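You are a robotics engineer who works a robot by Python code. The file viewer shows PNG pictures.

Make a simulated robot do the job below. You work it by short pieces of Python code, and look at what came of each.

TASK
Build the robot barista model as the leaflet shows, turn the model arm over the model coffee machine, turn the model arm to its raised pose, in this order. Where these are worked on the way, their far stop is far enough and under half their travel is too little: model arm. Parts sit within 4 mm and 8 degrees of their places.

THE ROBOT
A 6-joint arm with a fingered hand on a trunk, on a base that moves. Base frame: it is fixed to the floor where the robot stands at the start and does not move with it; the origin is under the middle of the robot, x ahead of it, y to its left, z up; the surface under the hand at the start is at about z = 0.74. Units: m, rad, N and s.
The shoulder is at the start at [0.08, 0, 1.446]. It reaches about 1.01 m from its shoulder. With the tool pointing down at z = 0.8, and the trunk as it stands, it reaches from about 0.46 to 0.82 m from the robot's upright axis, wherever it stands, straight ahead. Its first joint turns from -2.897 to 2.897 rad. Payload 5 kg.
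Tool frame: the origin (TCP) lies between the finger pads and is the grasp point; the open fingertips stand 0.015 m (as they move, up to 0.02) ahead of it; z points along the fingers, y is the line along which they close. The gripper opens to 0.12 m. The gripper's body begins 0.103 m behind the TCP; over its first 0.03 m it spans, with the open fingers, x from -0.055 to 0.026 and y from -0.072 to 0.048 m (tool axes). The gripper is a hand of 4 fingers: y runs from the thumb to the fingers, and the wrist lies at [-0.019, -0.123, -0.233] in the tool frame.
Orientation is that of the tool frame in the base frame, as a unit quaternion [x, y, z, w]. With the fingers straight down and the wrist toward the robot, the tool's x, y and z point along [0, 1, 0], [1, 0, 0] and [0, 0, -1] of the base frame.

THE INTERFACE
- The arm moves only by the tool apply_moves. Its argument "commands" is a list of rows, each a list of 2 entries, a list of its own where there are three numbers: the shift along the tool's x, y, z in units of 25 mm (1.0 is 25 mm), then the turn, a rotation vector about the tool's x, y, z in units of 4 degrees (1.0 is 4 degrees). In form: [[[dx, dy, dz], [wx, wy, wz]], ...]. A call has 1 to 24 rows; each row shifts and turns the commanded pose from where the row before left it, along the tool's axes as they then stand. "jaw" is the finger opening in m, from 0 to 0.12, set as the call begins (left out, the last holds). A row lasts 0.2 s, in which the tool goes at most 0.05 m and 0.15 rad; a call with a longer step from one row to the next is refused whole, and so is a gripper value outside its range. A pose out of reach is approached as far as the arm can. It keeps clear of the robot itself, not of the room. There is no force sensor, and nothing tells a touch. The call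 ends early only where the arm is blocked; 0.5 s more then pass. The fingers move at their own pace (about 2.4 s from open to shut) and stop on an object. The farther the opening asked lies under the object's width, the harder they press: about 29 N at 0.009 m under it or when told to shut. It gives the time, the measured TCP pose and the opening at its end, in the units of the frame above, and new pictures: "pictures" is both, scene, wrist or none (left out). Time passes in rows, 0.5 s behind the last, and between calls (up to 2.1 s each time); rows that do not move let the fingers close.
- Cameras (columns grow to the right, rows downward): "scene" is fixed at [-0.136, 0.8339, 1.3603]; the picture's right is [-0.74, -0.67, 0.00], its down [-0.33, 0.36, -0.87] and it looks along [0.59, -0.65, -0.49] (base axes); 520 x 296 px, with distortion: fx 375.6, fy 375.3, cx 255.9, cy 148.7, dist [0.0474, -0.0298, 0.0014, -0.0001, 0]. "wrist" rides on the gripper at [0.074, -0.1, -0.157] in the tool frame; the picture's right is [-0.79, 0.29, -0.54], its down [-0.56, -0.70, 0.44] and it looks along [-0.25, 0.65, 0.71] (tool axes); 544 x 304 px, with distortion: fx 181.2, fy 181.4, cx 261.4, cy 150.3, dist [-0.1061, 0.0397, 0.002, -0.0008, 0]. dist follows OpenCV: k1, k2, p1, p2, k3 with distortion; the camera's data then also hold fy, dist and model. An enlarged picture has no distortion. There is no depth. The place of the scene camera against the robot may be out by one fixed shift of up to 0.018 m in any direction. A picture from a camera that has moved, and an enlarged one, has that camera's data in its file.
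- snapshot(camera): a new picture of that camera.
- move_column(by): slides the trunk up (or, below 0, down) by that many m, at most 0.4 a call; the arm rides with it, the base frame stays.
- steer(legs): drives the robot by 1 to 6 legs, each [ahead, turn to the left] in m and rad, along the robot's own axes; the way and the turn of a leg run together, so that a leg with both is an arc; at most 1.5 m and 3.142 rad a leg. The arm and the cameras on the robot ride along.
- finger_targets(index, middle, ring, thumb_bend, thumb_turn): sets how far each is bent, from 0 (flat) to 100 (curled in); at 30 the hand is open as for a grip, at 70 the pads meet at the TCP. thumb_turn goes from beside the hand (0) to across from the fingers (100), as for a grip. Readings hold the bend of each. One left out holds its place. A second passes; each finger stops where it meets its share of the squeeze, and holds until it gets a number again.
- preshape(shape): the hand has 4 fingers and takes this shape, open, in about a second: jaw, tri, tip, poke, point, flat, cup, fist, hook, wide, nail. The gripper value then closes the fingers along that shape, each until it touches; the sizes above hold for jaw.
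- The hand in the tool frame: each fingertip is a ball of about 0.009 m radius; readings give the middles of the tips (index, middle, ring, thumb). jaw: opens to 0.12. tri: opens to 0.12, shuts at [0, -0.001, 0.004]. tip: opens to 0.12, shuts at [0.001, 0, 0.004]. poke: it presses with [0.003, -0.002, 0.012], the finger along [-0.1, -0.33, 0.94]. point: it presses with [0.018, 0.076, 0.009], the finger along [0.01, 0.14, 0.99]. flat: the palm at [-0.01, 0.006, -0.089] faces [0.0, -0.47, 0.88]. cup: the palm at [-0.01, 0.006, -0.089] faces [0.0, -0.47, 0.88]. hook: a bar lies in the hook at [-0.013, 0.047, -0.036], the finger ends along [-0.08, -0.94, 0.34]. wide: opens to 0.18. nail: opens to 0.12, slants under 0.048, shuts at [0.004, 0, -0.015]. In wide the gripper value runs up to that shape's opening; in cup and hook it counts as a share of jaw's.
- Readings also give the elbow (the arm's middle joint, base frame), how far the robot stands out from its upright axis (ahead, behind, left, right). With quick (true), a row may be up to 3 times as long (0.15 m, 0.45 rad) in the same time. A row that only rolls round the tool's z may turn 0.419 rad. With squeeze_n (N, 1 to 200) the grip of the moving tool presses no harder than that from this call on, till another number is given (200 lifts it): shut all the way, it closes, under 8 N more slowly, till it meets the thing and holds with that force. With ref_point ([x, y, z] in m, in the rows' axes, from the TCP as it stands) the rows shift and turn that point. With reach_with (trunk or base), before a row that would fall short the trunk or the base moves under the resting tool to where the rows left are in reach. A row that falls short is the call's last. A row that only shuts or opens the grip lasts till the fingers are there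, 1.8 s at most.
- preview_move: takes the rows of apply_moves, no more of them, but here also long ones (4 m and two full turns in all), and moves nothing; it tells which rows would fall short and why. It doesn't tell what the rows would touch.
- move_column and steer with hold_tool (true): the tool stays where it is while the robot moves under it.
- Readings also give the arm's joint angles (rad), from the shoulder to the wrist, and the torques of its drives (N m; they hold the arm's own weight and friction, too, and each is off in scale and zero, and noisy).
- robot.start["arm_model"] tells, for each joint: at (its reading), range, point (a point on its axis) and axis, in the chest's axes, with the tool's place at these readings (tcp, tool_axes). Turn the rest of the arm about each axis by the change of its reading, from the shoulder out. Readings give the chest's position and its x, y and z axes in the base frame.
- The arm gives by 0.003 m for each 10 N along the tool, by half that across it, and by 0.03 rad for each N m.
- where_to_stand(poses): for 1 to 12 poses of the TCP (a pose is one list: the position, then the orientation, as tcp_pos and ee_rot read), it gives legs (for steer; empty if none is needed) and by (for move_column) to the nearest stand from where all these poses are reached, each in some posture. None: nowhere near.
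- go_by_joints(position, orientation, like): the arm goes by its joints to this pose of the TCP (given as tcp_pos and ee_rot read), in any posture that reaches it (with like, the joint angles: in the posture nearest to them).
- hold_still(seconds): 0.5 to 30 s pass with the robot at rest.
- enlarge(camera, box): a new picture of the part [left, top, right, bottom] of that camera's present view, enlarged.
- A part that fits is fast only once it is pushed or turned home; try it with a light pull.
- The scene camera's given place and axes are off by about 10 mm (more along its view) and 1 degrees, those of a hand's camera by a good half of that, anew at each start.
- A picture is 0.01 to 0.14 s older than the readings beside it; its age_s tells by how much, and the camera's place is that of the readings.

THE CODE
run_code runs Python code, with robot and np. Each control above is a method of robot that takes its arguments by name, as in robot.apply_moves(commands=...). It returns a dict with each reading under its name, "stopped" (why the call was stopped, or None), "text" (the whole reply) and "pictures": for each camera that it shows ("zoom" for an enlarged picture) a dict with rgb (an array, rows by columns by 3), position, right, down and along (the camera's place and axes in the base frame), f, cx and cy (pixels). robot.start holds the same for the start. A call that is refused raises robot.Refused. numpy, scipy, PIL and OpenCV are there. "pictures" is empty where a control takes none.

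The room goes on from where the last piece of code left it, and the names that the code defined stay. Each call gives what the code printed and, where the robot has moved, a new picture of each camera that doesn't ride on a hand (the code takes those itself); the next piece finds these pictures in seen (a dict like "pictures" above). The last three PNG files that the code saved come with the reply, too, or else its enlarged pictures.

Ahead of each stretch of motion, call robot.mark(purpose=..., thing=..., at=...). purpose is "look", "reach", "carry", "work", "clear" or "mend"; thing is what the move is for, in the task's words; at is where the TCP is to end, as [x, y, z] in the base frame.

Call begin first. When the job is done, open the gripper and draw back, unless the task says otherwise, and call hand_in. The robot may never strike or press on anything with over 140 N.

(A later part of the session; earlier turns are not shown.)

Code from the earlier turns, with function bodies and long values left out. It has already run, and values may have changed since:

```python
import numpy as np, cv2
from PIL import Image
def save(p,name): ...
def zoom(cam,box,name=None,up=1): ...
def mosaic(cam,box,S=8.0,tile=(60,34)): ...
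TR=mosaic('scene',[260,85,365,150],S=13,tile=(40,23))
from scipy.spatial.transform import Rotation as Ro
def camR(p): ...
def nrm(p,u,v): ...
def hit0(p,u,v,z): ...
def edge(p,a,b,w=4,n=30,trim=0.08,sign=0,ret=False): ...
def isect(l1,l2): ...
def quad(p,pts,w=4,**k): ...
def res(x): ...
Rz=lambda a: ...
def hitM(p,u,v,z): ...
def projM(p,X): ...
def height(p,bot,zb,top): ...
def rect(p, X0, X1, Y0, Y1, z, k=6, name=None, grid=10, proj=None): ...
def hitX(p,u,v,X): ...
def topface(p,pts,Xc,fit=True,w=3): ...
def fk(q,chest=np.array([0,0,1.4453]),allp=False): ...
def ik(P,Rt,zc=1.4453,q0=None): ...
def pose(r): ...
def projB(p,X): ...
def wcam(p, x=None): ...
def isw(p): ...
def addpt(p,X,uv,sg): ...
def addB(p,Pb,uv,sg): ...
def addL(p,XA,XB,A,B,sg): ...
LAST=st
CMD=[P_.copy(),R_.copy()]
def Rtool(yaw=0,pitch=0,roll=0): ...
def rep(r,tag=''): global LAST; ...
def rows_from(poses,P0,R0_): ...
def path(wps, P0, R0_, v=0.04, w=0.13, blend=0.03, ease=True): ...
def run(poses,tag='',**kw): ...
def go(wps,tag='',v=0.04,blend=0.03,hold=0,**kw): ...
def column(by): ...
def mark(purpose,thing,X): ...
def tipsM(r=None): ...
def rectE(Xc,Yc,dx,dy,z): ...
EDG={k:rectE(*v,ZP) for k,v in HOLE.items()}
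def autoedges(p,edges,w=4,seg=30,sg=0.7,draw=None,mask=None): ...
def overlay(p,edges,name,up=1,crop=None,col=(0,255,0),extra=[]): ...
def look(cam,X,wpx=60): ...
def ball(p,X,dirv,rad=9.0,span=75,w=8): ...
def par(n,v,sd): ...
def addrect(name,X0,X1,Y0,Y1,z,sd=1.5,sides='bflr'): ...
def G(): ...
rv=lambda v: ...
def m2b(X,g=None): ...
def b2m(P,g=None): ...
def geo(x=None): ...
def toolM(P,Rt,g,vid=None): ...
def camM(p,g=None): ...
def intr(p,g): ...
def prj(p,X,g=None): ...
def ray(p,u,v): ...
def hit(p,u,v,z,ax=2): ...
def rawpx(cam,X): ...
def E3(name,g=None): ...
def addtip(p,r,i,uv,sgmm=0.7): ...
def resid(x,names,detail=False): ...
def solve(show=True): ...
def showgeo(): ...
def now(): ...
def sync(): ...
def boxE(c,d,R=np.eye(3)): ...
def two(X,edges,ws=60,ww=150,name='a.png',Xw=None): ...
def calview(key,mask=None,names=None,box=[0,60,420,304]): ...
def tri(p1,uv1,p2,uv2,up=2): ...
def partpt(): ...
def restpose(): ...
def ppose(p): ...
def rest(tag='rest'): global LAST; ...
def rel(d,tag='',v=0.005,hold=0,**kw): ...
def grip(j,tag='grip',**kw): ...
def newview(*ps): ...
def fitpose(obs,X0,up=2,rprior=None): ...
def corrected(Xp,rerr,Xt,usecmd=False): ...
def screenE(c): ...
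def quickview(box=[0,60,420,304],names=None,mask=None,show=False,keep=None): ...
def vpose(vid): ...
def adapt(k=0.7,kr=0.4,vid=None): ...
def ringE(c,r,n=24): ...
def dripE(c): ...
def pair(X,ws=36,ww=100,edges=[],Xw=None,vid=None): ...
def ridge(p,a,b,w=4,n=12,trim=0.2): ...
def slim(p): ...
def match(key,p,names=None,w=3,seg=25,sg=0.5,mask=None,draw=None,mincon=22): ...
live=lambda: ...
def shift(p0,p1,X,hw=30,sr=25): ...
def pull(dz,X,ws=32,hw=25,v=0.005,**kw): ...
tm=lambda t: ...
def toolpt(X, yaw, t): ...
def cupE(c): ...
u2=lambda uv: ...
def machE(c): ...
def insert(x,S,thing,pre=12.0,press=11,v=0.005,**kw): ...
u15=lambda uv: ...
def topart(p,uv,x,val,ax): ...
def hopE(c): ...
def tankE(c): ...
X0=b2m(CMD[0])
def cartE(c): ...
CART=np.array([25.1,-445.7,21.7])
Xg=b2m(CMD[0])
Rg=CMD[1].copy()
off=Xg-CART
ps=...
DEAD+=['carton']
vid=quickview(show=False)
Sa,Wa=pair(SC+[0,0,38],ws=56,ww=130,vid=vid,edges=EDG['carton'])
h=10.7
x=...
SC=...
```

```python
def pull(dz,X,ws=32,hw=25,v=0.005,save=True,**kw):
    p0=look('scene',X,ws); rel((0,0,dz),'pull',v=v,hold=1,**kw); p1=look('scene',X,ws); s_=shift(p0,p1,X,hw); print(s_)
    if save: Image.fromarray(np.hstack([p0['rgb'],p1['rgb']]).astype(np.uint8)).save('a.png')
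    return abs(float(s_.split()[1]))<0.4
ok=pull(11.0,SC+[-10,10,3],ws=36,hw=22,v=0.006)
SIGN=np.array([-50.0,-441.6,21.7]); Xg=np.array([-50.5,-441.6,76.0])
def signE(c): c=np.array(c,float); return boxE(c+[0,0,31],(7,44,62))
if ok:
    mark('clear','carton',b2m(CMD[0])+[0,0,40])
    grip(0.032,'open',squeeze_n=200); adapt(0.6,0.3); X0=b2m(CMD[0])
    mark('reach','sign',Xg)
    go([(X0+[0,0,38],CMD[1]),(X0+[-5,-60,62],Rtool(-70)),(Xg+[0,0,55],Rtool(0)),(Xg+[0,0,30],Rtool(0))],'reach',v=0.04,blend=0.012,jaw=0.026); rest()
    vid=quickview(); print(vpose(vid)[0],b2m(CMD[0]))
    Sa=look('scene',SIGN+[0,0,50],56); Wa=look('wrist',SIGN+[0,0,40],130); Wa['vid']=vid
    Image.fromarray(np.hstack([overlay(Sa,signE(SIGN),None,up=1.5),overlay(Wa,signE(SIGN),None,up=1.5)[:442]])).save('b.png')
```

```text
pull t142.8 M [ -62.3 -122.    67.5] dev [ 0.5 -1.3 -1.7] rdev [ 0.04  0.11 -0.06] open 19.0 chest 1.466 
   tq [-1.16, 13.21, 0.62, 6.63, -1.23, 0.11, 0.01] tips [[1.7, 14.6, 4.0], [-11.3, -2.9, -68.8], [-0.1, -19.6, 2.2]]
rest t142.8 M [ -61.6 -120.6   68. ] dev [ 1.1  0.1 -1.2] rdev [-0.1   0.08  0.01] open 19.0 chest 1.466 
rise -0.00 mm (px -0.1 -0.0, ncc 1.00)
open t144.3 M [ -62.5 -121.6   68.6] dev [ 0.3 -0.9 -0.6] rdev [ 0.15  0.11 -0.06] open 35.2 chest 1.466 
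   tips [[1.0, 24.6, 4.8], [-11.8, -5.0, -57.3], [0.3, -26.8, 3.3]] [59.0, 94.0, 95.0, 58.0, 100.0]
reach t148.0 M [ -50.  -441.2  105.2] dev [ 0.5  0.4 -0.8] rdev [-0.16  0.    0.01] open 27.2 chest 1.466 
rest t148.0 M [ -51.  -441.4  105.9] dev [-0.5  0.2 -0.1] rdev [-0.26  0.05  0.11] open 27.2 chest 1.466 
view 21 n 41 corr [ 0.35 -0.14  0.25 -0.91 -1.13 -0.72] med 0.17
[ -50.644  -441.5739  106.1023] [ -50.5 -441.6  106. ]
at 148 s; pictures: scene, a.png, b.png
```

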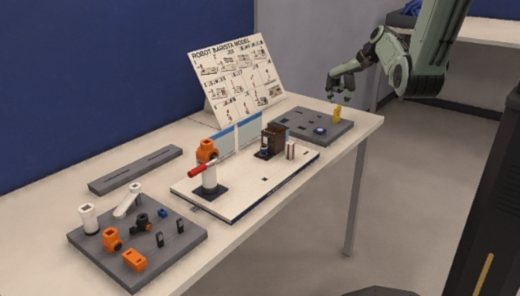

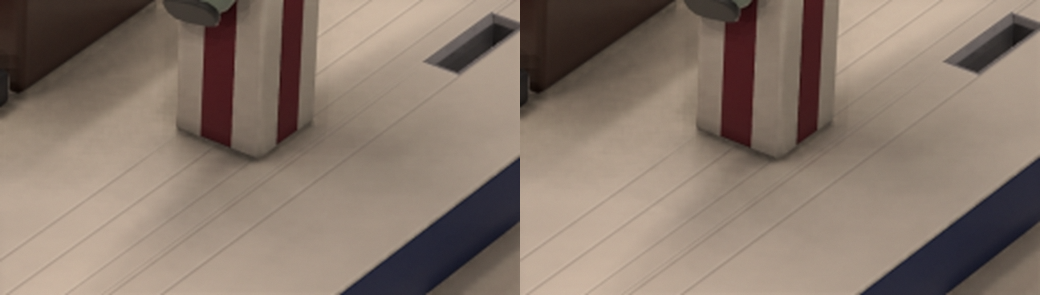

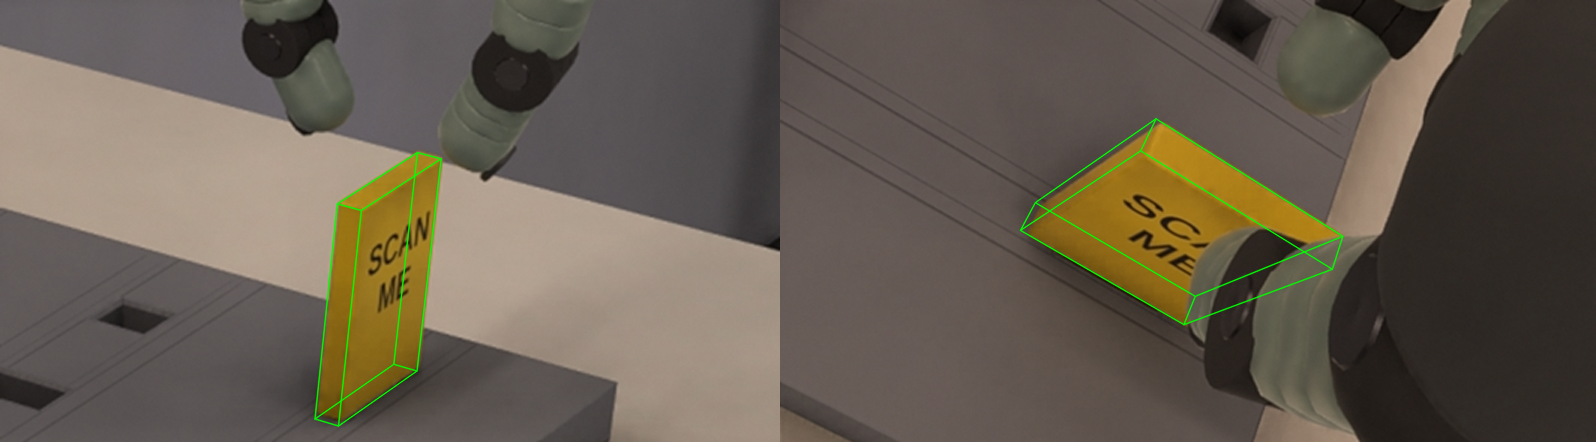

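```python
adapt(0.85,0.5,vid); SIGN=np.array([-50.0,-442.2,21.7]); Xg=np.array([-50.3,-442.2,77.0])
go([(Xg,Rtool())],'down',v=0.015)
grip(0.0,'close',squeeze_n=18); rest()
Xg=b2m(CMD[0]); Rg=CMD[1].copy(); off=Xg-SIGN; SS=np.array([-81.2,-182.0,17.5])
mark('carry','sign',SS+off)
ps=path([(m2b(Xg+[0,0,16]),Rg)],*CMD,v=0.008,ease=False)+path([(m2b(X),Rg) for X in (Xg+[0,10,34],SS+off+[0,-80,40],SS+off+[0,0,26],SS+off+[0,0,15])],m2b(Xg+[0,0,16]),Rg,v=0.035,blend=0.015)
run(ps,'carry'); rest(); print(LAST['fingertips'])
DEAD+=['sign']
vid=quickview()
Sa,Wa=pair(SS+[0,0,38],ws=56,ww=130,vid=vid,edges=EDG['sign'])
```

```text
down t148.9 M [ -49.5 -441.9   77. ] dev [0.8 0.3 0. ] rdev [ 0.16 -0.17 -0.07] open 27.2 chest 1.466 
close t150.8 M [ -49.7 -441.6   76.9] dev [ 0.6  0.6 -0.1] rdev [ 0.15 -0.33 -0.15] open 6.8 chest 1.466 
   tips [[3.2, 10.2, 3.9], [-11.9, -3.9, -62.0], [1.0, -11.3, 2.3]] [69.0, 97.0, 98.0, 68.0, 100.0]
rest t150.8 M [ -49.4 -442.7   76.2] dev [ 0.9 -0.5 -0.8] rdev [ 0.   -0.1  -0.03] open 6.8 chest 1.466 
carry t153.5 M [ -80.8 -201.9  100.5] dev [  0.7 -19.9  12.7] rdev [-0.   -0.16 -0.15] open 6.0 chest 1.466 
rest t153.5 M [ -80.2 -202.4  102.1] dev [  1.3 -20.4  14.3] rdev [-0.01 -0.1  -0.11] open 6.0 chest 1.466 
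[[0.0042, 0.01, 0.0057], [-0.0107, -0.0032, -0.0693], [-0.0339, -0.0051, -0.0783], [0.0, -0.0112, 0.0033]]
view 22 n 71 corr [-0.14 -1.6  -1.05 -0.76 -0.79  1.14] med 0.14
at 154 s; pictures: scene, a.png, b.png
```

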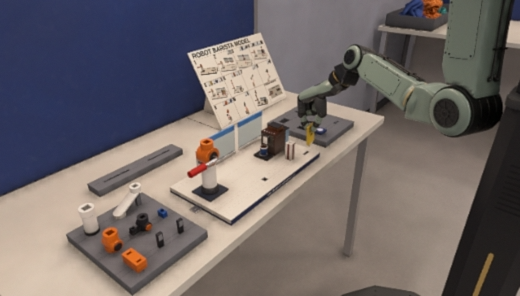

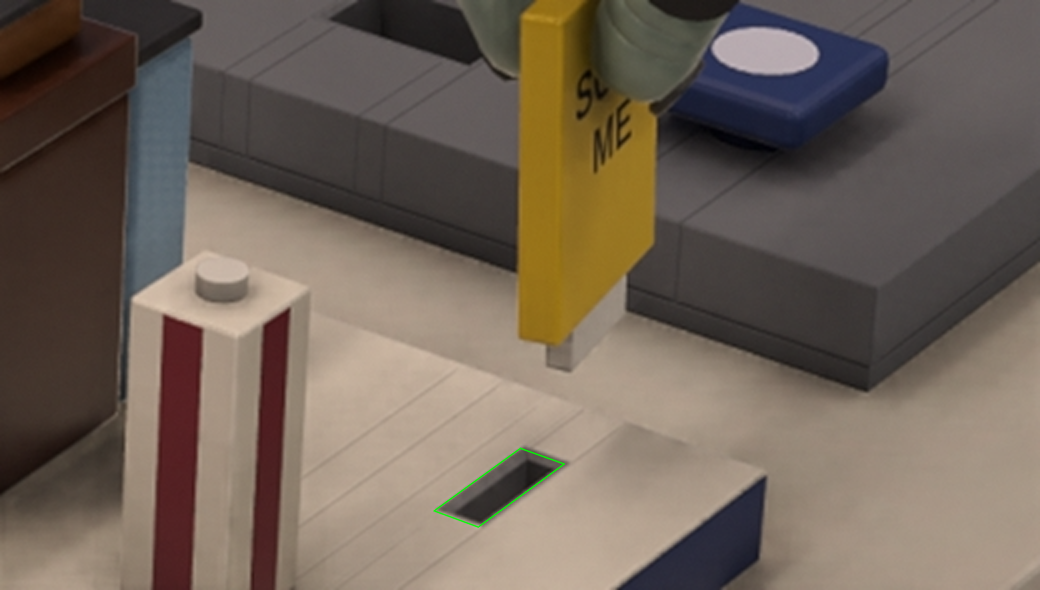

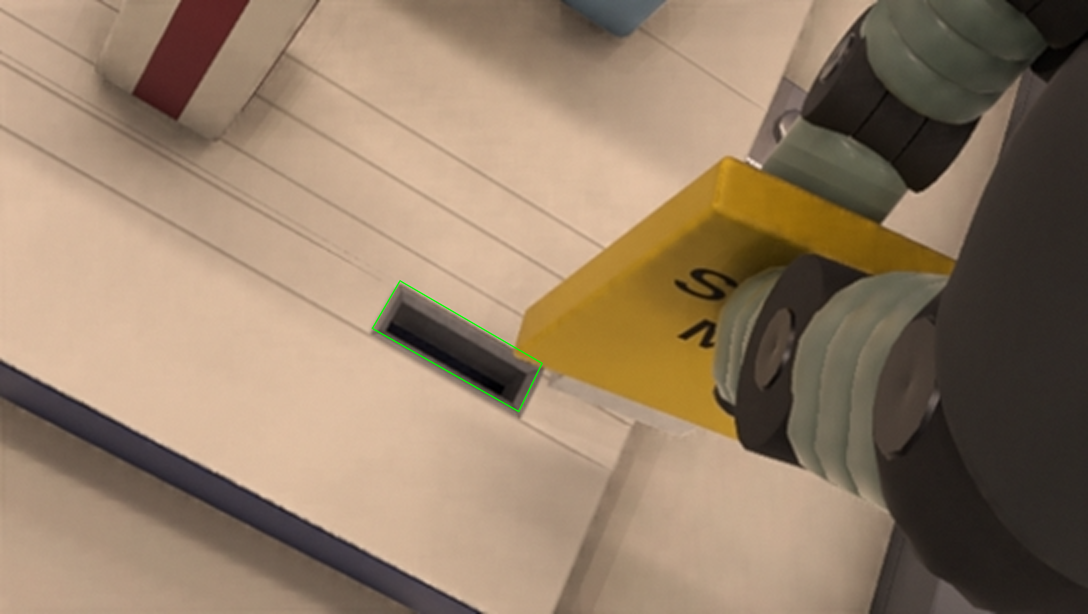

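```python
print(LAST['text'][:900])
Pm,Rm_=vpose(vid); print(Pm)
print(robot.preview_move(commands=rows_from([(m2b(SS+off+[0,0,15]),Rg),(m2b(SS+off+[0,0,-8]),Rg)],m2b(Pm),Rg))['text'])
Image.new('RGB',(8,8)).save('a.png')
```

```text
clock: 153.5
tcp_pos: [0.4419, -0.0866, 0.8408]
ee_rot: [0.687, 0.727, 0.001, 0.001]
opening: 0.006
shape: tip
bend: [69.0, 100.0, 100.0, 68.0, 100.0]
fingertips: [[0.0042, 0.01, 0.0057], [-0.0107, -0.0032, -0.0693], [-0.0339, -0.0051, -0.0783], [0.0, -0.0112, 0.0033]]
joint angles: [0.443, -0.283, 0.0, 1.998, 0.323, -1.148, -0.548]
joint torques: [-1.21, 6.76, 1.11, 7.88, 1.09, 0.82, 0.18]
elbow: [0.0122, 0.0339, 1.0647]
out of reach, approached as far as the arm can: row 11 (row 11: the arm would meet the robot's body; short by 0.014 m and 0.0 rad)
joints allow a turn about the tool's z of: [0.0, -1.571]
trunk travel left (down, up): [-0.745, 0.095]
robot x, y, heading: [-0.0008, 0.0019, 0.0]
stands out: [0.494, 0.296, 0.338, 0.338]
chest position: [0.0009, 0.0002, 1.4662]
chest axes: [[1.0, 0.0, -0.0001], [0.0, 1.0, 0.0002], [0.0001, -0.0002, 1.0]]
[ -80.3451 -203.98    101.0322]
would fall short: row 1, 2 (row 1: the arm would meet the robot's body; short by 0.025 m and 0.0 rad; the last pose is in reach with the trunk moved by -0.15 m; with reach_with the robot looks for a place from which the rows are in reach)
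fingertips at the last pose, as now bent (base frame): [[0.449, -0.06, 0.801], [0.436, -0.076, 0.875], [0.436, -0.098, 0.884], [0.428, -0.066, 0.803]]
at 154 s; pictures: scene, a.png
```

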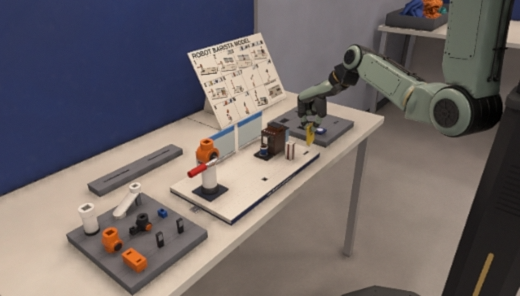

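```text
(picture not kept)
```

```python
def run(poses,tag='',**kw):
    r=None
    for i in range(0,len(poses),24):
        ch=poses[i:i+24]; rows=rows_from(ch,*CMD)
        r=robot.apply_moves(commands=rows,**kw); CMD[0],CMD[1]=ch[-1][0].copy(),ch[-1][1].copy(); rep(r,tag)
        bad=[l for l in r['text'].split('\n') if 'reach' in l or 'block' in l or 'short' in l]
        if r['stopped'] or bad: print('!!',r['stopped'],bad); raise RuntimeError('short')
    return r
def prev(wps,**kw):
    ps=path([(m2b(X),Rr) for X,Rr in wps],*CMD,v=0.045,**kw); ps=ps[::int(np.ceil(len(ps)/23))]+[ps[-1]]
    return robot.preview_move(commands=rows_from(ps[-24:],*CMD))['text'].split('\n')[0]
CMD[0]=m2b(Pm); mark('carry','sign',SS+off)
rep(robot.move_column(by=-0.15,hold_tool=True),'col'); rest(); vid=quickview(); print(vpose(vid)[0]); adapt(1.0,0.7,vid)
print(prev([(SS+off+[0,0,15],Rg),(SS+off+[0,0,-10],Rg)]))
print('card',prev([((-50,-322,80),Rg),((-50,-322,37),Rg)]),prev([((-50,-300,130),Rg),((-69,19,130),Rg),((-69,19,25),Rg)]))
Sa,Wa=pair(SS+[0,-22,55],ws=56,ww=130,vid=vid,edges=EDG['sign'])
```

```text
col t156.2 M [ -80.9 -201.6  100.9] dev [-0.6  2.4 -0.1] rdev [ 0.15 -0.33 -0.15] open 5.9 chest 1.317 
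rest t156.2 M [ -80.4 -202.1  102.4] dev [-0.1  1.8  1.4] rdev [ 0.09 -0.12 -0.08] open 5.9 chest 1.317 
view 23 n 71 corr [-0.02 -1.46 -0.99 -0.2  -0.83  1.16] med 0.12
[ -80.4406 -203.5941  101.3977]
every row is in reach
card every row is in reach every row is in reach
at 156 s; pictures: scene, a.png, b.png
```

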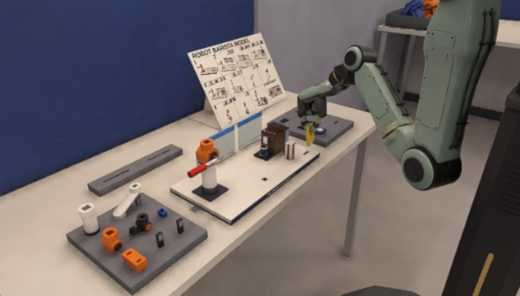

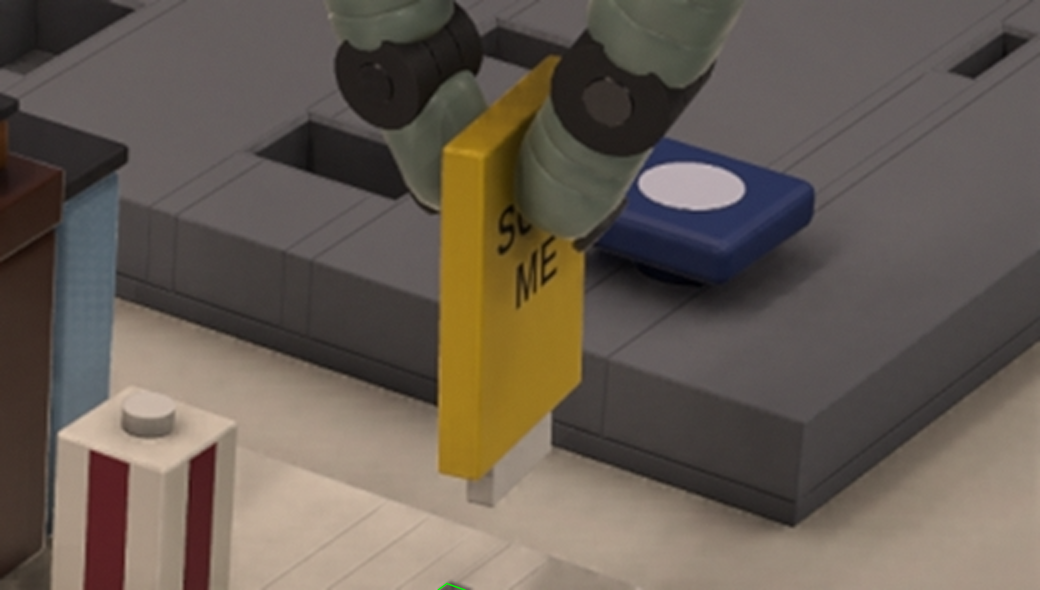

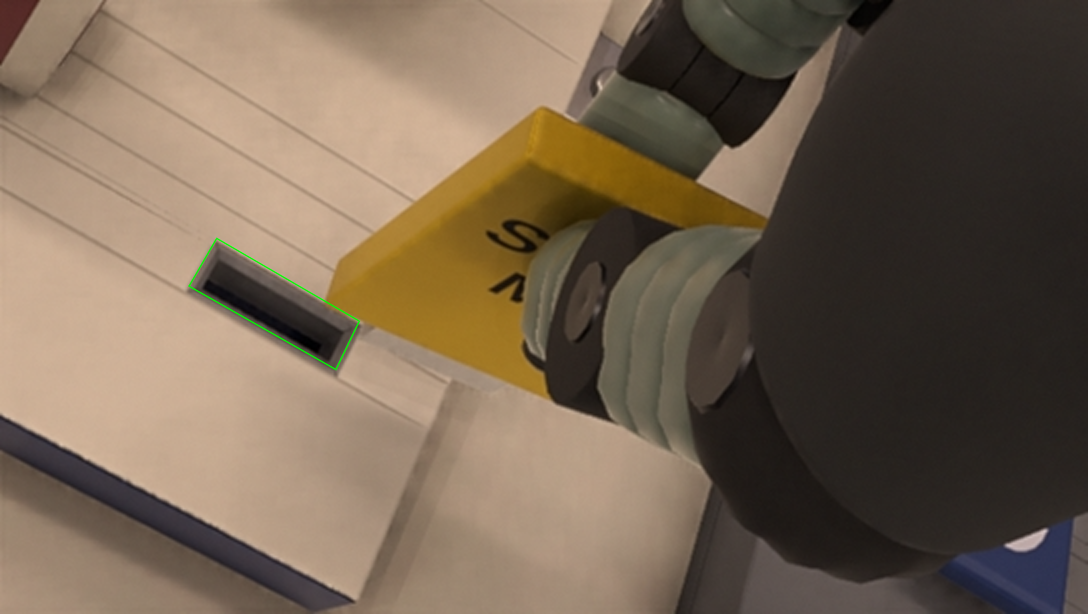

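```python
a_,b_=3.4,21.7
x=fitpose([(Sa,(443,150),(a_,b_,61.7)),(Sa,(480,157),(-a_,b_,61.7)),(Sa,(552,56),(a_,-b_,61.7)),(Sa,(440,471),(a_,b_,0.3)),(Sa,(474,478),(-a_,b_,0.3)),(Sa,(582,381),(-a_,-b_,0.3)),(Wa,(541,107),(a_,b_,61.7)),(Wa,(529,153),(-a_,b_,61.7)),(Wa,(339,261),(a_,b_,0.3)),(Wa,(326,302),(-a_,b_,0.3))],SS+[0,-22,30])
print(topart(Sa,(493,505),x,-2.5,0),topart(Sa,(551,447),x,-2.5,0),topart(Sa,(467,501),x,2.5,0))
SS=np.array([-81.1,-182.0,17.5])
Xc,Rc=corrected(x[:3],x[3:],SS+[0,0,13.5]); go([(Xc+[0,0,6],Rc),(Xc,Rc)],'align',v=0.012,blend=0.003,hold=1); rest()
vid=quickview()
Sa,Wa=pair(SS+[0,0,36],ws=50,ww=120,vid=vid,edges=signE(SS+[0,0,13.5])+boxE(SS+[0,0,8.5],(5,24,10)))
```

```text
pose [ -82.72 -203.58   47.24   -0.17    3.05    6.58] res [ 0.1 -0.2  0.1 -0.2  0.1 -0.2 -0.1  0.5  0.3  0.7 -0.1  0.1 -0.  -0.3 -0.1 -0.1  0.3 -0.1  0.  -0. ]
[-2.5    12.4715 -8.6416] [ -2.5    -11.3571  -8.1931] [ 2.5    12.318  -9.0917]
align t157.5 M [ -81.5 -180.8   87.7] dev [0.2 1.5 2.5] rdev [ 0.08 -0.01  0.2 ] open 5.5 chest 1.317 
rest t157.5 M [ -80.9 -182.3   86.2] dev [0.9 0.  1. ] rdev [0.1  0.05 0.2 ] open 5.5 chest 1.317 
view 24 n 65 corr [-0.74 -0.41 -0.49  0.48 -2.34 -0.21] med 0.19
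at 157 s; pictures: scene, a.png, b.png
```

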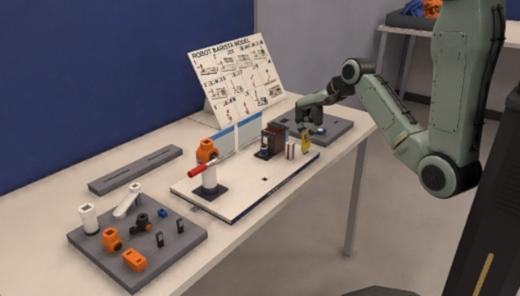

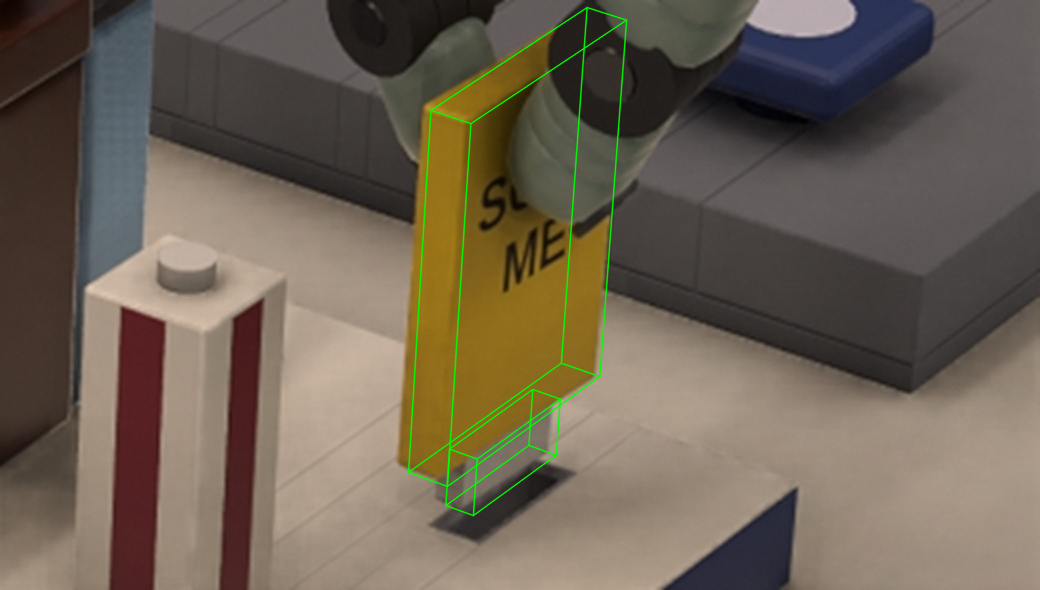

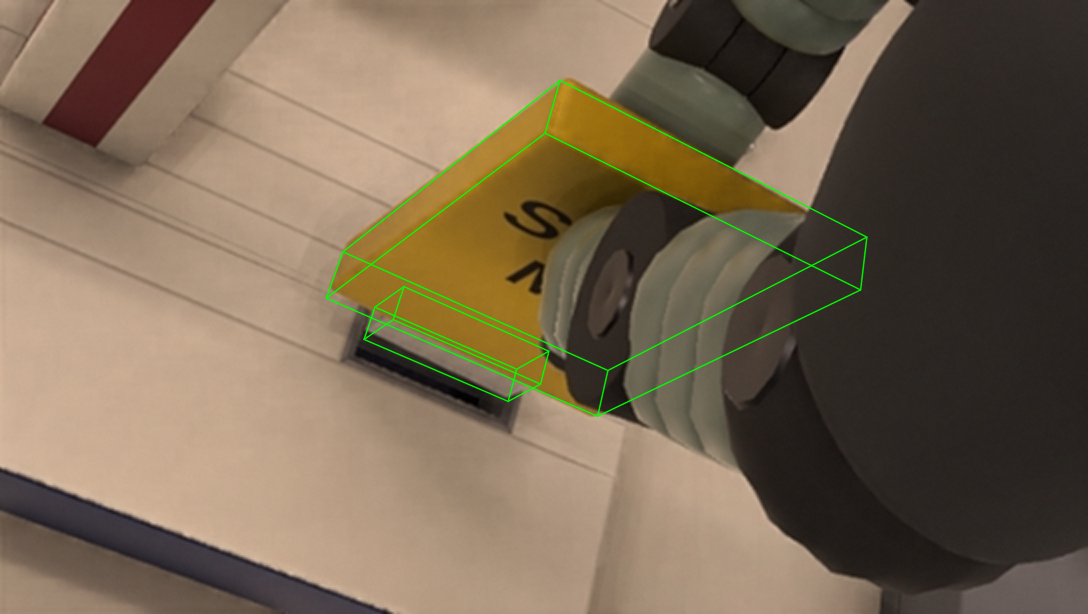

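```python
x=fitpose([(Sa,(424,104),(a_,b_,61.7)),(Sa,(399,463),(a_,b_,0.3)),(Sa,(438,478),(-a_,b_,0.3)),(Sa,(597,373),(-a_,-b_,0.3)),(Wa,(566,78),(a_,b_,61.7)),(Wa,(553,127),(-a_,b_,61.7)),(Wa,(346,247),(a_,b_,0.3)),(Wa,(332,291),(-a_,b_,0.3))],SS+[0,0,14],rprior=1.5)
insert(x,SS,'sign',pre=12,press=9)
Sg,Wg=two(SS+[0,0,30],signE(SS),ws=50,ww=120)
```

```text
pose [ -80.51 -181.77   31.47    0.4    -0.03   -1.02] res [ 0.6  0.2  0.8  0.2  0.5  0.1 -0.2  0.1  0.1 -0.4 -0.1 -0.2  0.3 -0.4 -0.1 -0.4  0.1 -0.  -0.2]
press t158.1 M [ -81.7 -180.8   87.7] dev [ 0.6  1.4 25.5] rdev [ 0.49  0.12 -0.82] open 5.5 chest 1.317 
!! None ["out of reach, approached as far as the arm can: row 3 (row 3: the arm would meet the robot's body; short by 0.004 m and 0.0 rad)"]
Traceback (most recent call last):
  File "code96", line 3, in <module>
    insert(x,SS,'sign',pre=12,press=9)
    ~~~~~~^^^^^^^^^^^^^^^^^^^^^^^^^^^^
  File "code63", line 5, in insert
    run(ps,'press',**kw); print('  tq',LAST['joint torques'],(np.array(LAST['fingertips'])[[0,1,3]]*1e3).round(1).tolist()); rest(); print('  expected seat TCP z %.1f'%(Xc[2]-pre))
    ~~~^^^^^^^^^^^^^^^^^
  File "code94", line 8, in run
    if r['stopped'] or bad: print('!!',r['stopped'],bad); raise RuntimeError('short')
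                                                          ^^^^^^^^^^^^^^^^^^^^^^^^^^^
RuntimeError: short
at 158 s; pictures: scene
```

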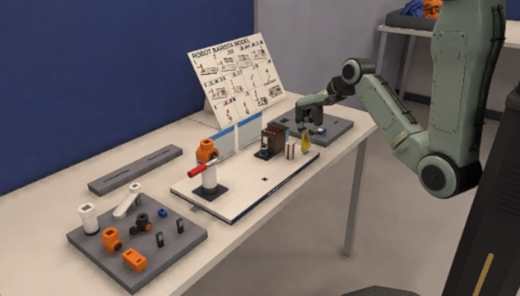

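```python
tgt=(CMD[0].copy(),CMD[1].copy())
rest(); vid=quickview(); Pm,Rm_=vpose(vid); print(Pm,LAST['elbow'],LAST['joint angles'])
CMD[0]=m2b(Pm); CMD[1]=geo()[0]@Rm_
print(robot.preview_move(commands=rows_from([(tgt[0]+[0,0,0.02],tgt[1]),(tgt[0]+[0,0,0.01],tgt[1]),tgt],*CMD))['text'])
print(robot.where_to_stand(poses=[[*map(float,tgt[0]),*map(float,Ro.from_matrix(tgt[1]).as_quat())]])['text'])
q0=np.array(LAST['joint angles'])
for zc in (1.466,1.317,1.27,1.22,1.17):
    q,e=ik(*tgt,zc,q0); print(zc,q.round(2),round(e,4),fk(q,np.array([0,0,zc]),True)[2][3])
Image.new('RGB',(8,8)).save('a.png')
```

```text
rest t158.1 M [ -81.1 -182.3   86.2] dev [ 1.2 -0.2 23.9] rdev [ 0.51  0.01 -0.81] open 5.5 chest 1.317 
view 25 n 65 corr [-0.68 -0.38 -0.55  0.46 -2.28 -0.19] med 0.19
[ -81.7826 -182.6837   85.6359] [0.0111, 0.0256, 0.9139] [0.344, -0.283, 0.0, 2.381, 0.195, -1.422, -0.25]
would fall short: row 1, 2, 3 (row 1: the arm would meet the robot's body; short by 0.003 m and 0.017 rad; the last pose is in reach with the trunk moved by -0.05 m; with reach_with the robot looks for a place from which the rows are in reach)
fingertips at the last pose, as now bent (base frame): [[0.449, -0.062, 0.798], [0.432, -0.076, 0.871], [0.428, -0.098, 0.88], [0.428, -0.063, 0.799]]
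legs: []
by: -0.1
1.466 [ 0.35 -0.35  0.    1.91  0.25 -0.9  -0.4 ] 0.0 [-0.016   0.0349  1.0701]
1.317 [ 0.35 -0.31  0.    2.32  0.2  -1.34 -0.29] 0.0 [-0.001   0.0294  0.9173]
1.27 [ 0.35 -0.25  0.    2.43  0.2  -1.5  -0.25] 0.0 [0.0201 0.0217 0.8662]
1.22 [ 0.35 -0.16  0.    2.53  0.2  -1.69 -0.22] 0.0 [0.054  0.0093 0.8121]
1.17 [ 0.36 -0.01  0.    2.57  0.22 -1.89 -0.18] 0.0153 [ 0.1116 -0.0119  0.7626]
at 158 s; pictures: scene, a.png
```

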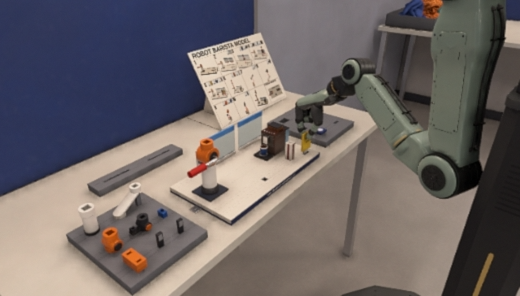

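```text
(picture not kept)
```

```python
mark('carry','sign',b2m(tgt[0])+[0,0,9])
rep(robot.move_column(by=-0.06,hold_tool=True),'col'); rest(); vid=quickview(); print(vpose(vid)[0]); adapt(1.0,0.7,vid)
print(robot.preview_move(commands=rows_from([(tgt[0]+[0,0,0.02],tgt[1]),tgt],*CMD))['text'].split('\n')[0])
Sa,Wa=pair(SS+[0,0,36],ws=50,ww=120,vid=vid,edges=signE(SS+[0,0,13.5])+boxE(SS+[0,0,8.5],(5,24,10)))
```

```text
col t159.7 M [ -81.7 -180.9   87.7] dev [0.1 1.8 2.1] rdev [-0.06 -0.08 -0.01] open 5.5 chest 1.256 
rest t159.7 M [ -81.2 -182.4   86.1] dev [0.6 0.3 0.5] rdev [-0.04  0.11  0.01] open 5.5 chest 1.256 
view 26 n 65 corr [-0.71 -0.34 -0.5   0.43 -2.5  -0.18] med 0.19
[ -81.8706 -182.7652   85.6338]
every row is in reach
at 160 s; pictures: scene, a.png, b.png
```

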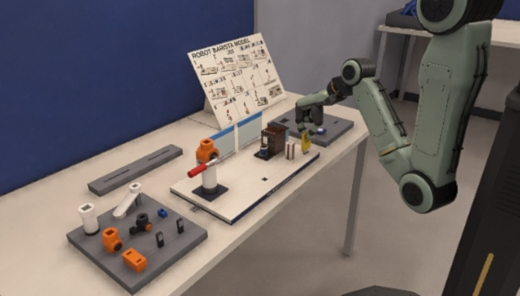

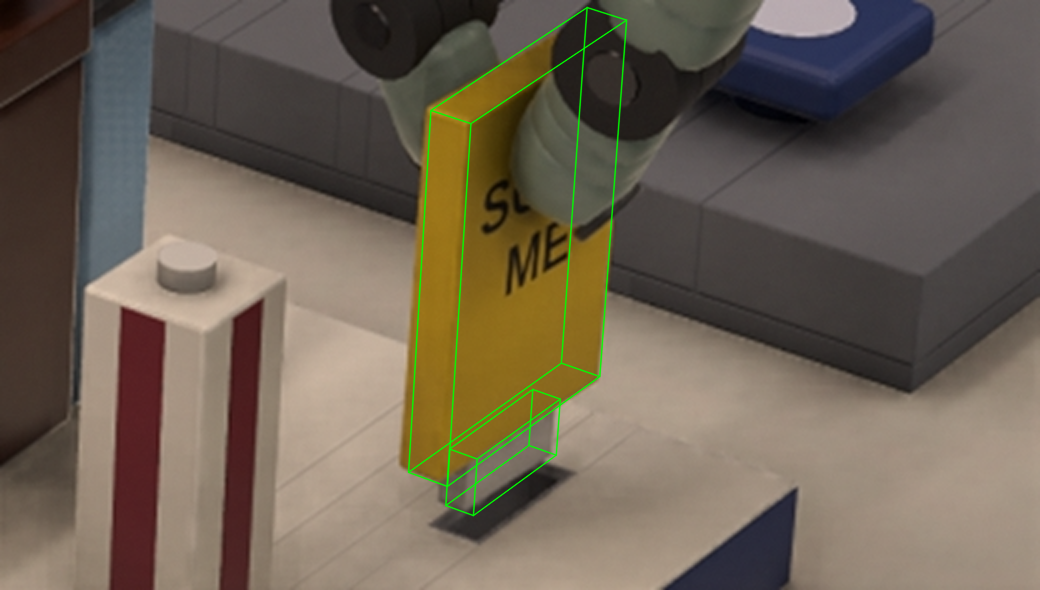

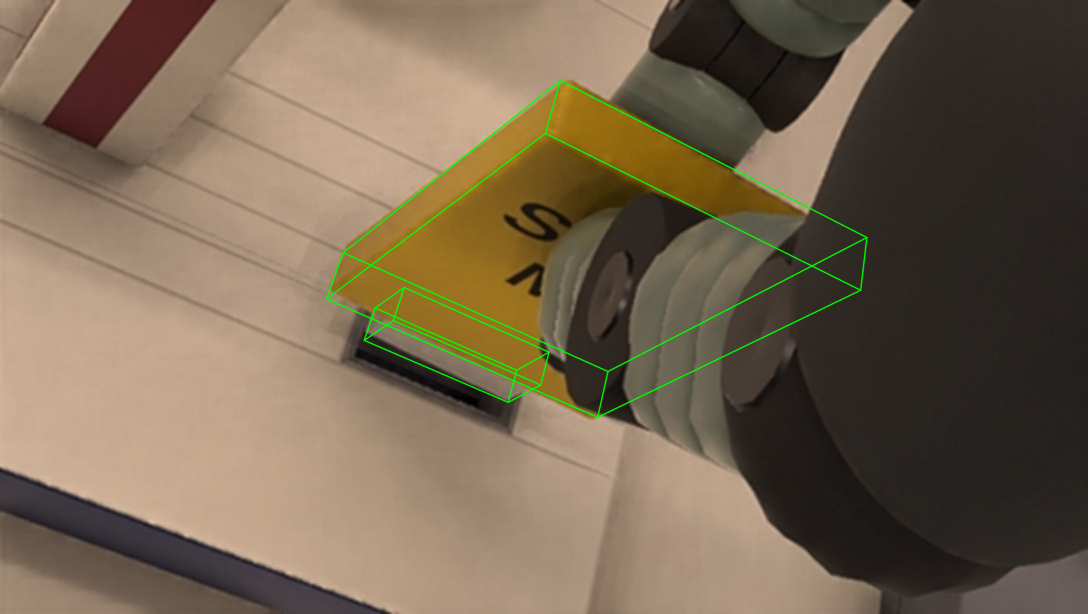

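```python
x=np.array([-80.8,-181.8,31.3,0.3,0,-0.9])
insert(x,SS,'sign',pre=12,press=9)
Sg,Wg=two(SS+[0,0,30],signE(SS),ws=50,ww=120)
```

```text
press t161.5 M [ -81.6 -180.7   71.4] dev [0.6 2.  8.6] rdev [-0.27 -0.18 -0.27] open 5.9 chest 1.256 
  tq [-0.79, 1.53, 0.43, 0.04, 0.06, -0.07, 0.04] [[3.3, 9.1, 3.8], [-10.7, -3.2, -69.3], [1.6, -10.9, 2.6]]
rest t161.5 M [ -81.6 -182.6   70.2] dev [0.5 0.1 7.3] rdev [-0.19 -0.08 -0.39] open 5.9 chest 1.256 
  expected seat TCP z 71.8
at 162 s; pictures: scene, a.png
```

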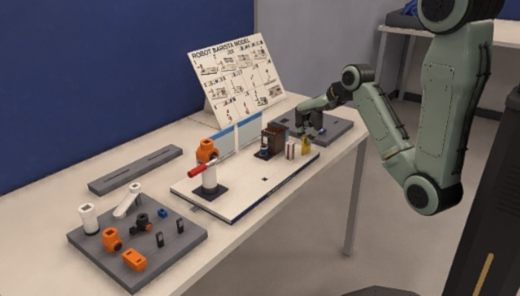

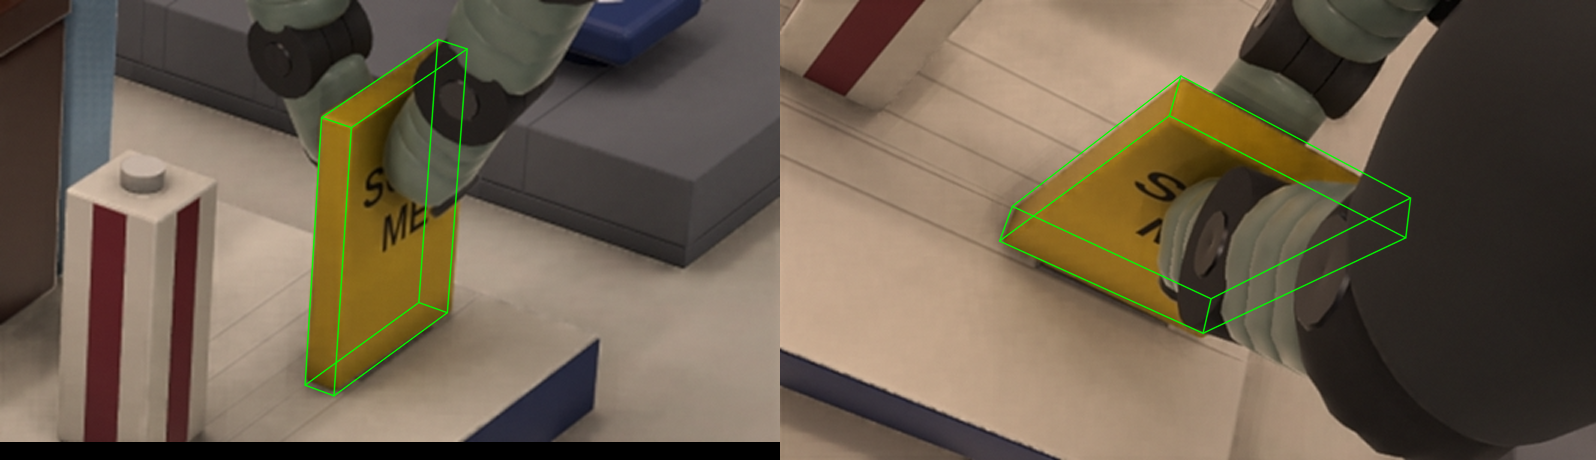

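```python
ok=pull(9.9,SS+[-3,18,4],ws=36,hw=22,v=0.006)
CARD=np.array([-50.0,-322.2,21.7]); Xg=np.array([-50.0,-322.2,38.6])
def cardE(c): c=np.array(c,float); return boxE(c+[0,0,10.7],(36,36,9))
if ok:
    mark('clear','sign',b2m(CMD[0])+[0,0,40])
    grip(0.024,'open',squeeze_n=200); adapt(0.5,0.3); X0=b2m(CMD[0])
    go([(X0+[0,0,34],CMD[1]),((-60,-280,115),Rtool())],'up',v=0.03,blend=0.012)
    mark('reach','card reader',Xg)
    rep(robot.preshape(shape='tri'),'shape')
    go([(Xg+[0,0,50],Rtool(0)),(Xg+[0,0,24],Rtool(0))],'reach',v=0.02,blend=0.012,jaw=0.048); rest()
    vid=quickview(); print(vpose(vid)[0],b2m(CMD[0]))
    Sa=look('scene',CARD+[0,0,25],44); Wa=look('wrist',CARD+[0,0,15],120); Wa['vid']=vid
    Image.fromarray(np.hstack([overlay(Sa,cardE(CARD),None,up=1.5),overlay(Wa,cardE(CARD),None,up=1.5)[:442]])).save('b.png')
```

```text
pull t162.4 M [ -82.  -180.8   72.1] dev [ 0.1  1.9 -0.6] rdev [ 0.02  0.36 -0.43] open 6.4 chest 1.255 
   tq [-0.9, 7.0, -0.09, 7.66, 0.78, 1.26, 0.16] tips [[3.6, 8.9, 4.1], [-10.7, -3.2, -69.3], [1.6, -10.9, 2.6]]
rest t162.4 M [ -82.1 -182.3   71.4] dev [ 0.1  0.4 -1.3] rdev [-0.08  0.37 -0.43] open 6.4 chest 1.255 
rise 0.01 mm (px 0.1 -0.0, ncc 1.00)
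open t164.1 M [ -83.3 -180.9   72.1] dev [-1.2  1.8 -0.6] rdev [-0.07  0.29 -0.43] open 23.1 chest 1.255 
   tips [[0.5, 21.5, 5.1], [-11.4, -3.4, -55.9], [0.3, -21.7, 3.9]] [61.0, 93.0, 95.0, 63.0, 100.0]
up t165.8 M [ -58.6 -279.5  116.3] dev [1.4 0.5 1.3] rdev [-0.08 -0.08 -0.15] open 23.1 chest 1.255 
shape t166.7 M [ -58.5 -279.3  116.1] dev [1.5 0.7 1.1] rdev [-0.25 -0.07 -0.23] open 116.2 chest 1.255 
reach t168.2 M [ -49.2 -320.    62.7] dev [0.8 2.2 0.1] rdev [-0.25 -0.07 -0.23] open 51.8 chest 1.255 
rest t168.2 M [ -49.5 -320.7   63.6] dev [0.5 1.5 1. ] rdev [-0.07  0.21 -0.19] open 51.8 chest 1.255 
view 27 n 39 corr [ 0.45 -0.34  1.24  8.1  -0.43  0.82] med 0.61
[ -49.0227 -321.0175   64.8767] [ -50.  -322.2   62.6]
at 168 s; pictures: scene, a.png, b.png
```

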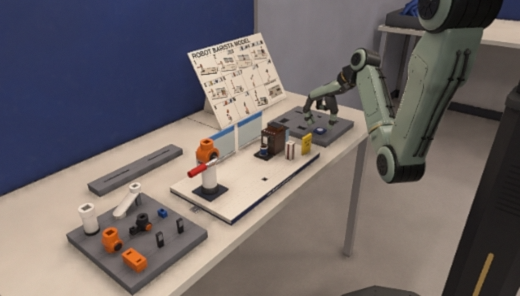

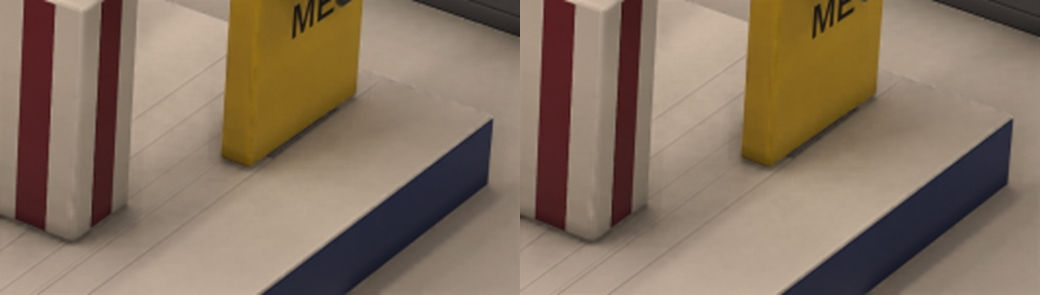

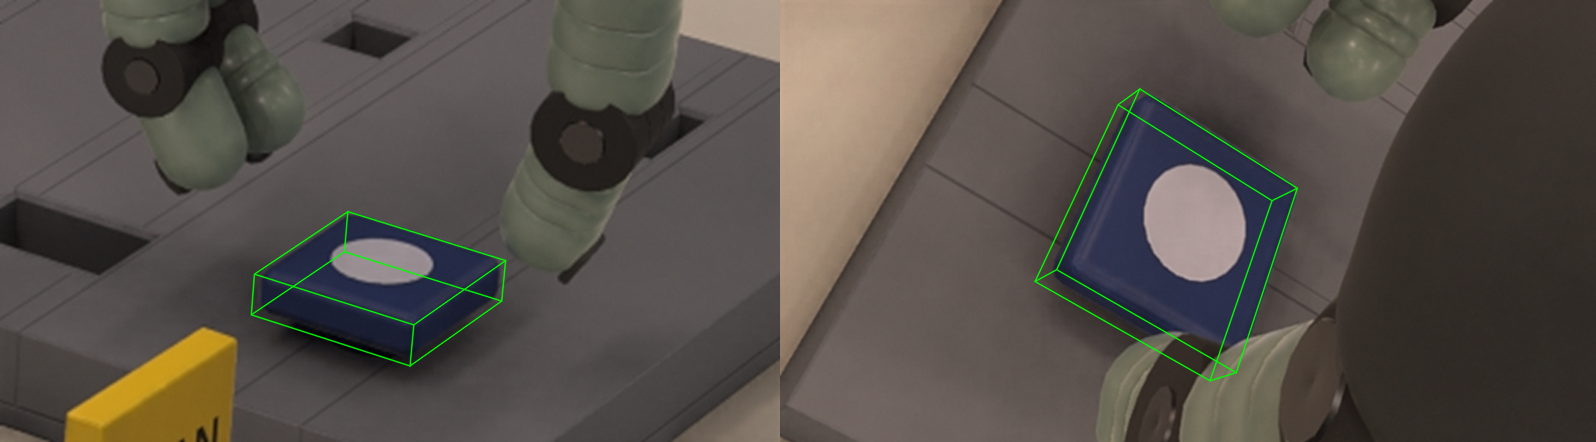

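```python
adapt(0.8,0.4); Xg=np.array([-50.0,-322.3,38.4])
go([(Xg,Rtool())],'down',v=0.012)
grip(0.0,'close',squeeze_n=18); rest()
Xg=b2m(CMD[0]); Rg=CMD[1].copy(); off=Xg-CARD; SD=np.array([-69.2,19.3,17.5])
mark('carry','card reader',SD+off)
wp=[Xg+[0,5,75],SD+off+[10,-250,100],SD+off+[10,-60,100],SD+off+[0,0,45],SD+off+[0,0,15]]
print(prev([(X,Rg) for X in wp]))
ps=path([(m2b(Xg+[0,0,16]),Rg)],*CMD,v=0.008,ease=False)+path([(m2b(X),Rg) for X in wp],m2b(Xg+[0,0,16]),Rg,v=0.04,blend=0.015)
run(ps,'carry'); rest(); print(LAST['fingertips'])
DEAD+=['card']
vid=quickview()
Sa,Wa=pair(SD+[0,0,20],ws=40,ww=110,vid=vid,edges=EDG['card'])
```

```text
down t169.5 M [ -50.5 -324.2   38.1] dev [-0.5 -1.9 -0.3] rdev [-0.25 -0.07 -0.23] open 47.8 chest 1.255 
close t171.0 M [ -50.3 -324.2   38. ] dev [-0.3 -1.9 -0.4] rdev [-0.25 -0.07 -0.23] open 31.2 chest 1.255 
   tips [[12.0, 24.8, 4.7], [-10.8, 25.2, 4.2], [0.2, -24.6, 3.0]] [60.0, 60.0, 98.0, 60.0, 100.0]
rest t171.0 M [ -49.6 -324.2   38.5] dev [ 0.4 -1.9  0.1] rdev [-0.22 -0.   -0.18] open 31.2 chest 1.255 
every row is in reach
carry t174.5 M [-69.9  19.9  49.1] dev [-0.7  0.7 -0.1] rdev [-0.   -0.    0.17] open 31.3 chest 1.255 
rest t174.5 M [-69.2  19.6  49.2] dev [ 0.   0.4 -0. ] rdev [-0.02  0.09  0.15] open 31.3 chest 1.255 
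[[0.0104, 0.0238, 0.0044], [-0.0114, 0.0242, 0.004], [-0.0314, -0.006, -0.0766], [0.0002, -0.0246, 0.003]]
view 28 n 54 corr [-0.4  -1.02 -0.13 -1.16 -0.5   0.13] med 0.26
at 174 s; pictures: scene, a.png, b.png
```

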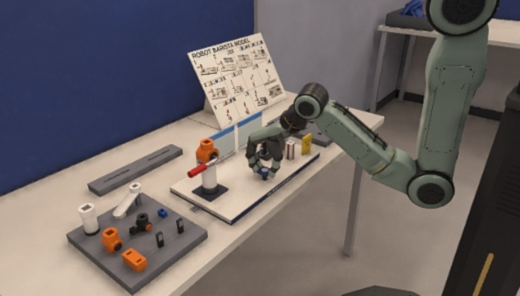

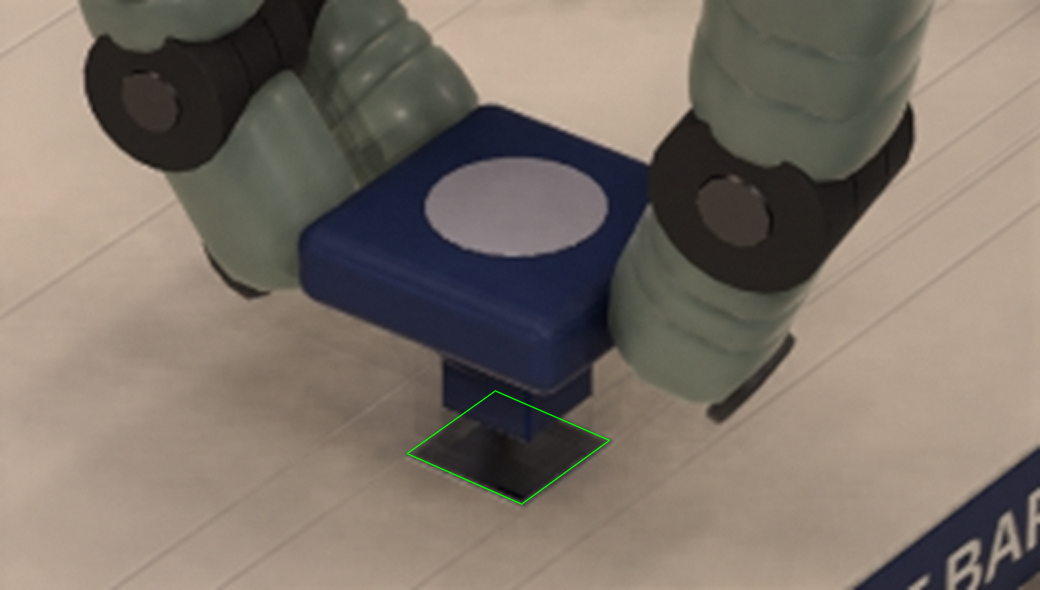

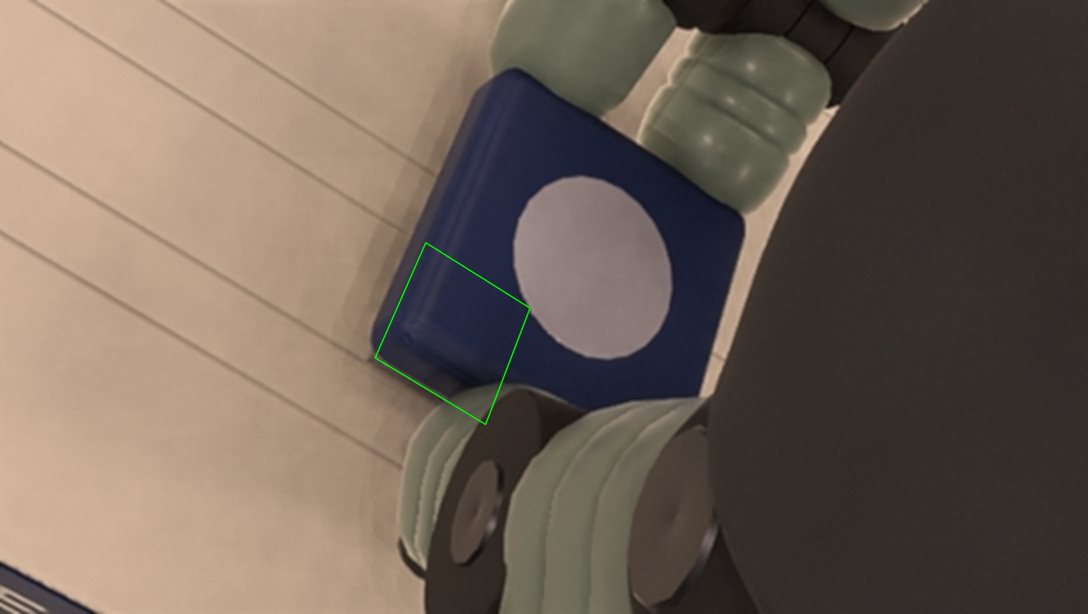

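```python
print(tri(Sa,(517,206),Wa,(593,267)),hit(TR,778,576,36.9))
x=fitpose([(Sa,(517,206),(0,0,15.3)),(Wa,(593,267),(0,0,15.3)),(Sa,(443,404),(6,6,-9)),(Sa,(529,440),(-6,6,-9)),(Sa,(592,394),(-6,-6,-9)),(Sa,(490,104),(16.3,-16.3,14.5)),(Sa,(301,238),(16.3,16.3,13.5)),(Wa,(515,68),(16.3,16.3,14.5)),(Wa,(745,222),(16.3,-16.3,14.5))],SD+[0,0,15])
if np.abs(x[:2]-SD[:2]).max()<5 and np.abs(x[3:]).max()<5:
    insert(x,SD,'card reader',pre=12,press=8)
    Sg,Wg=two(SD+[0,0,10],cardE(SD),ws=36,ww=110)
```

```text
(array([-69.9,  19.2,  49.3]), 0.1) [ -48.5896 -325.1376   36.9   ]
pose [-69.84  19.08  33.46  -0.36   1.15  -0.53] res [-0.2  0.3 -0.1 -0.2 -0.2 -0.3 -0.2 -0.3  0.2 -0.5 -0.   0.2  0.5  0.1  0.3  0.4 -0.5  0. ]
press t176.0 M [-69.7  19.   33.7] dev [-0.8 -0.3  8.5] rdev [0.09 0.   0.21] open 32.4 chest 1.255 
  tq [1.5, 1.12, 0.04, 1.01, -0.53, -0.09, -0.16] [[11.9, 24.0, 3.1], [-11.4, 24.2, 4.0], [-0.1, -26.3, 3.3]]
rest t176.0 M [-68.6  19.4  32.2] dev [0.3 0.1 6.9] rdev [0.06 0.19 0.26] open 32.4 chest 1.255 
  expected seat TCP z 33.3
at 176 s; pictures: scene, a.png
```

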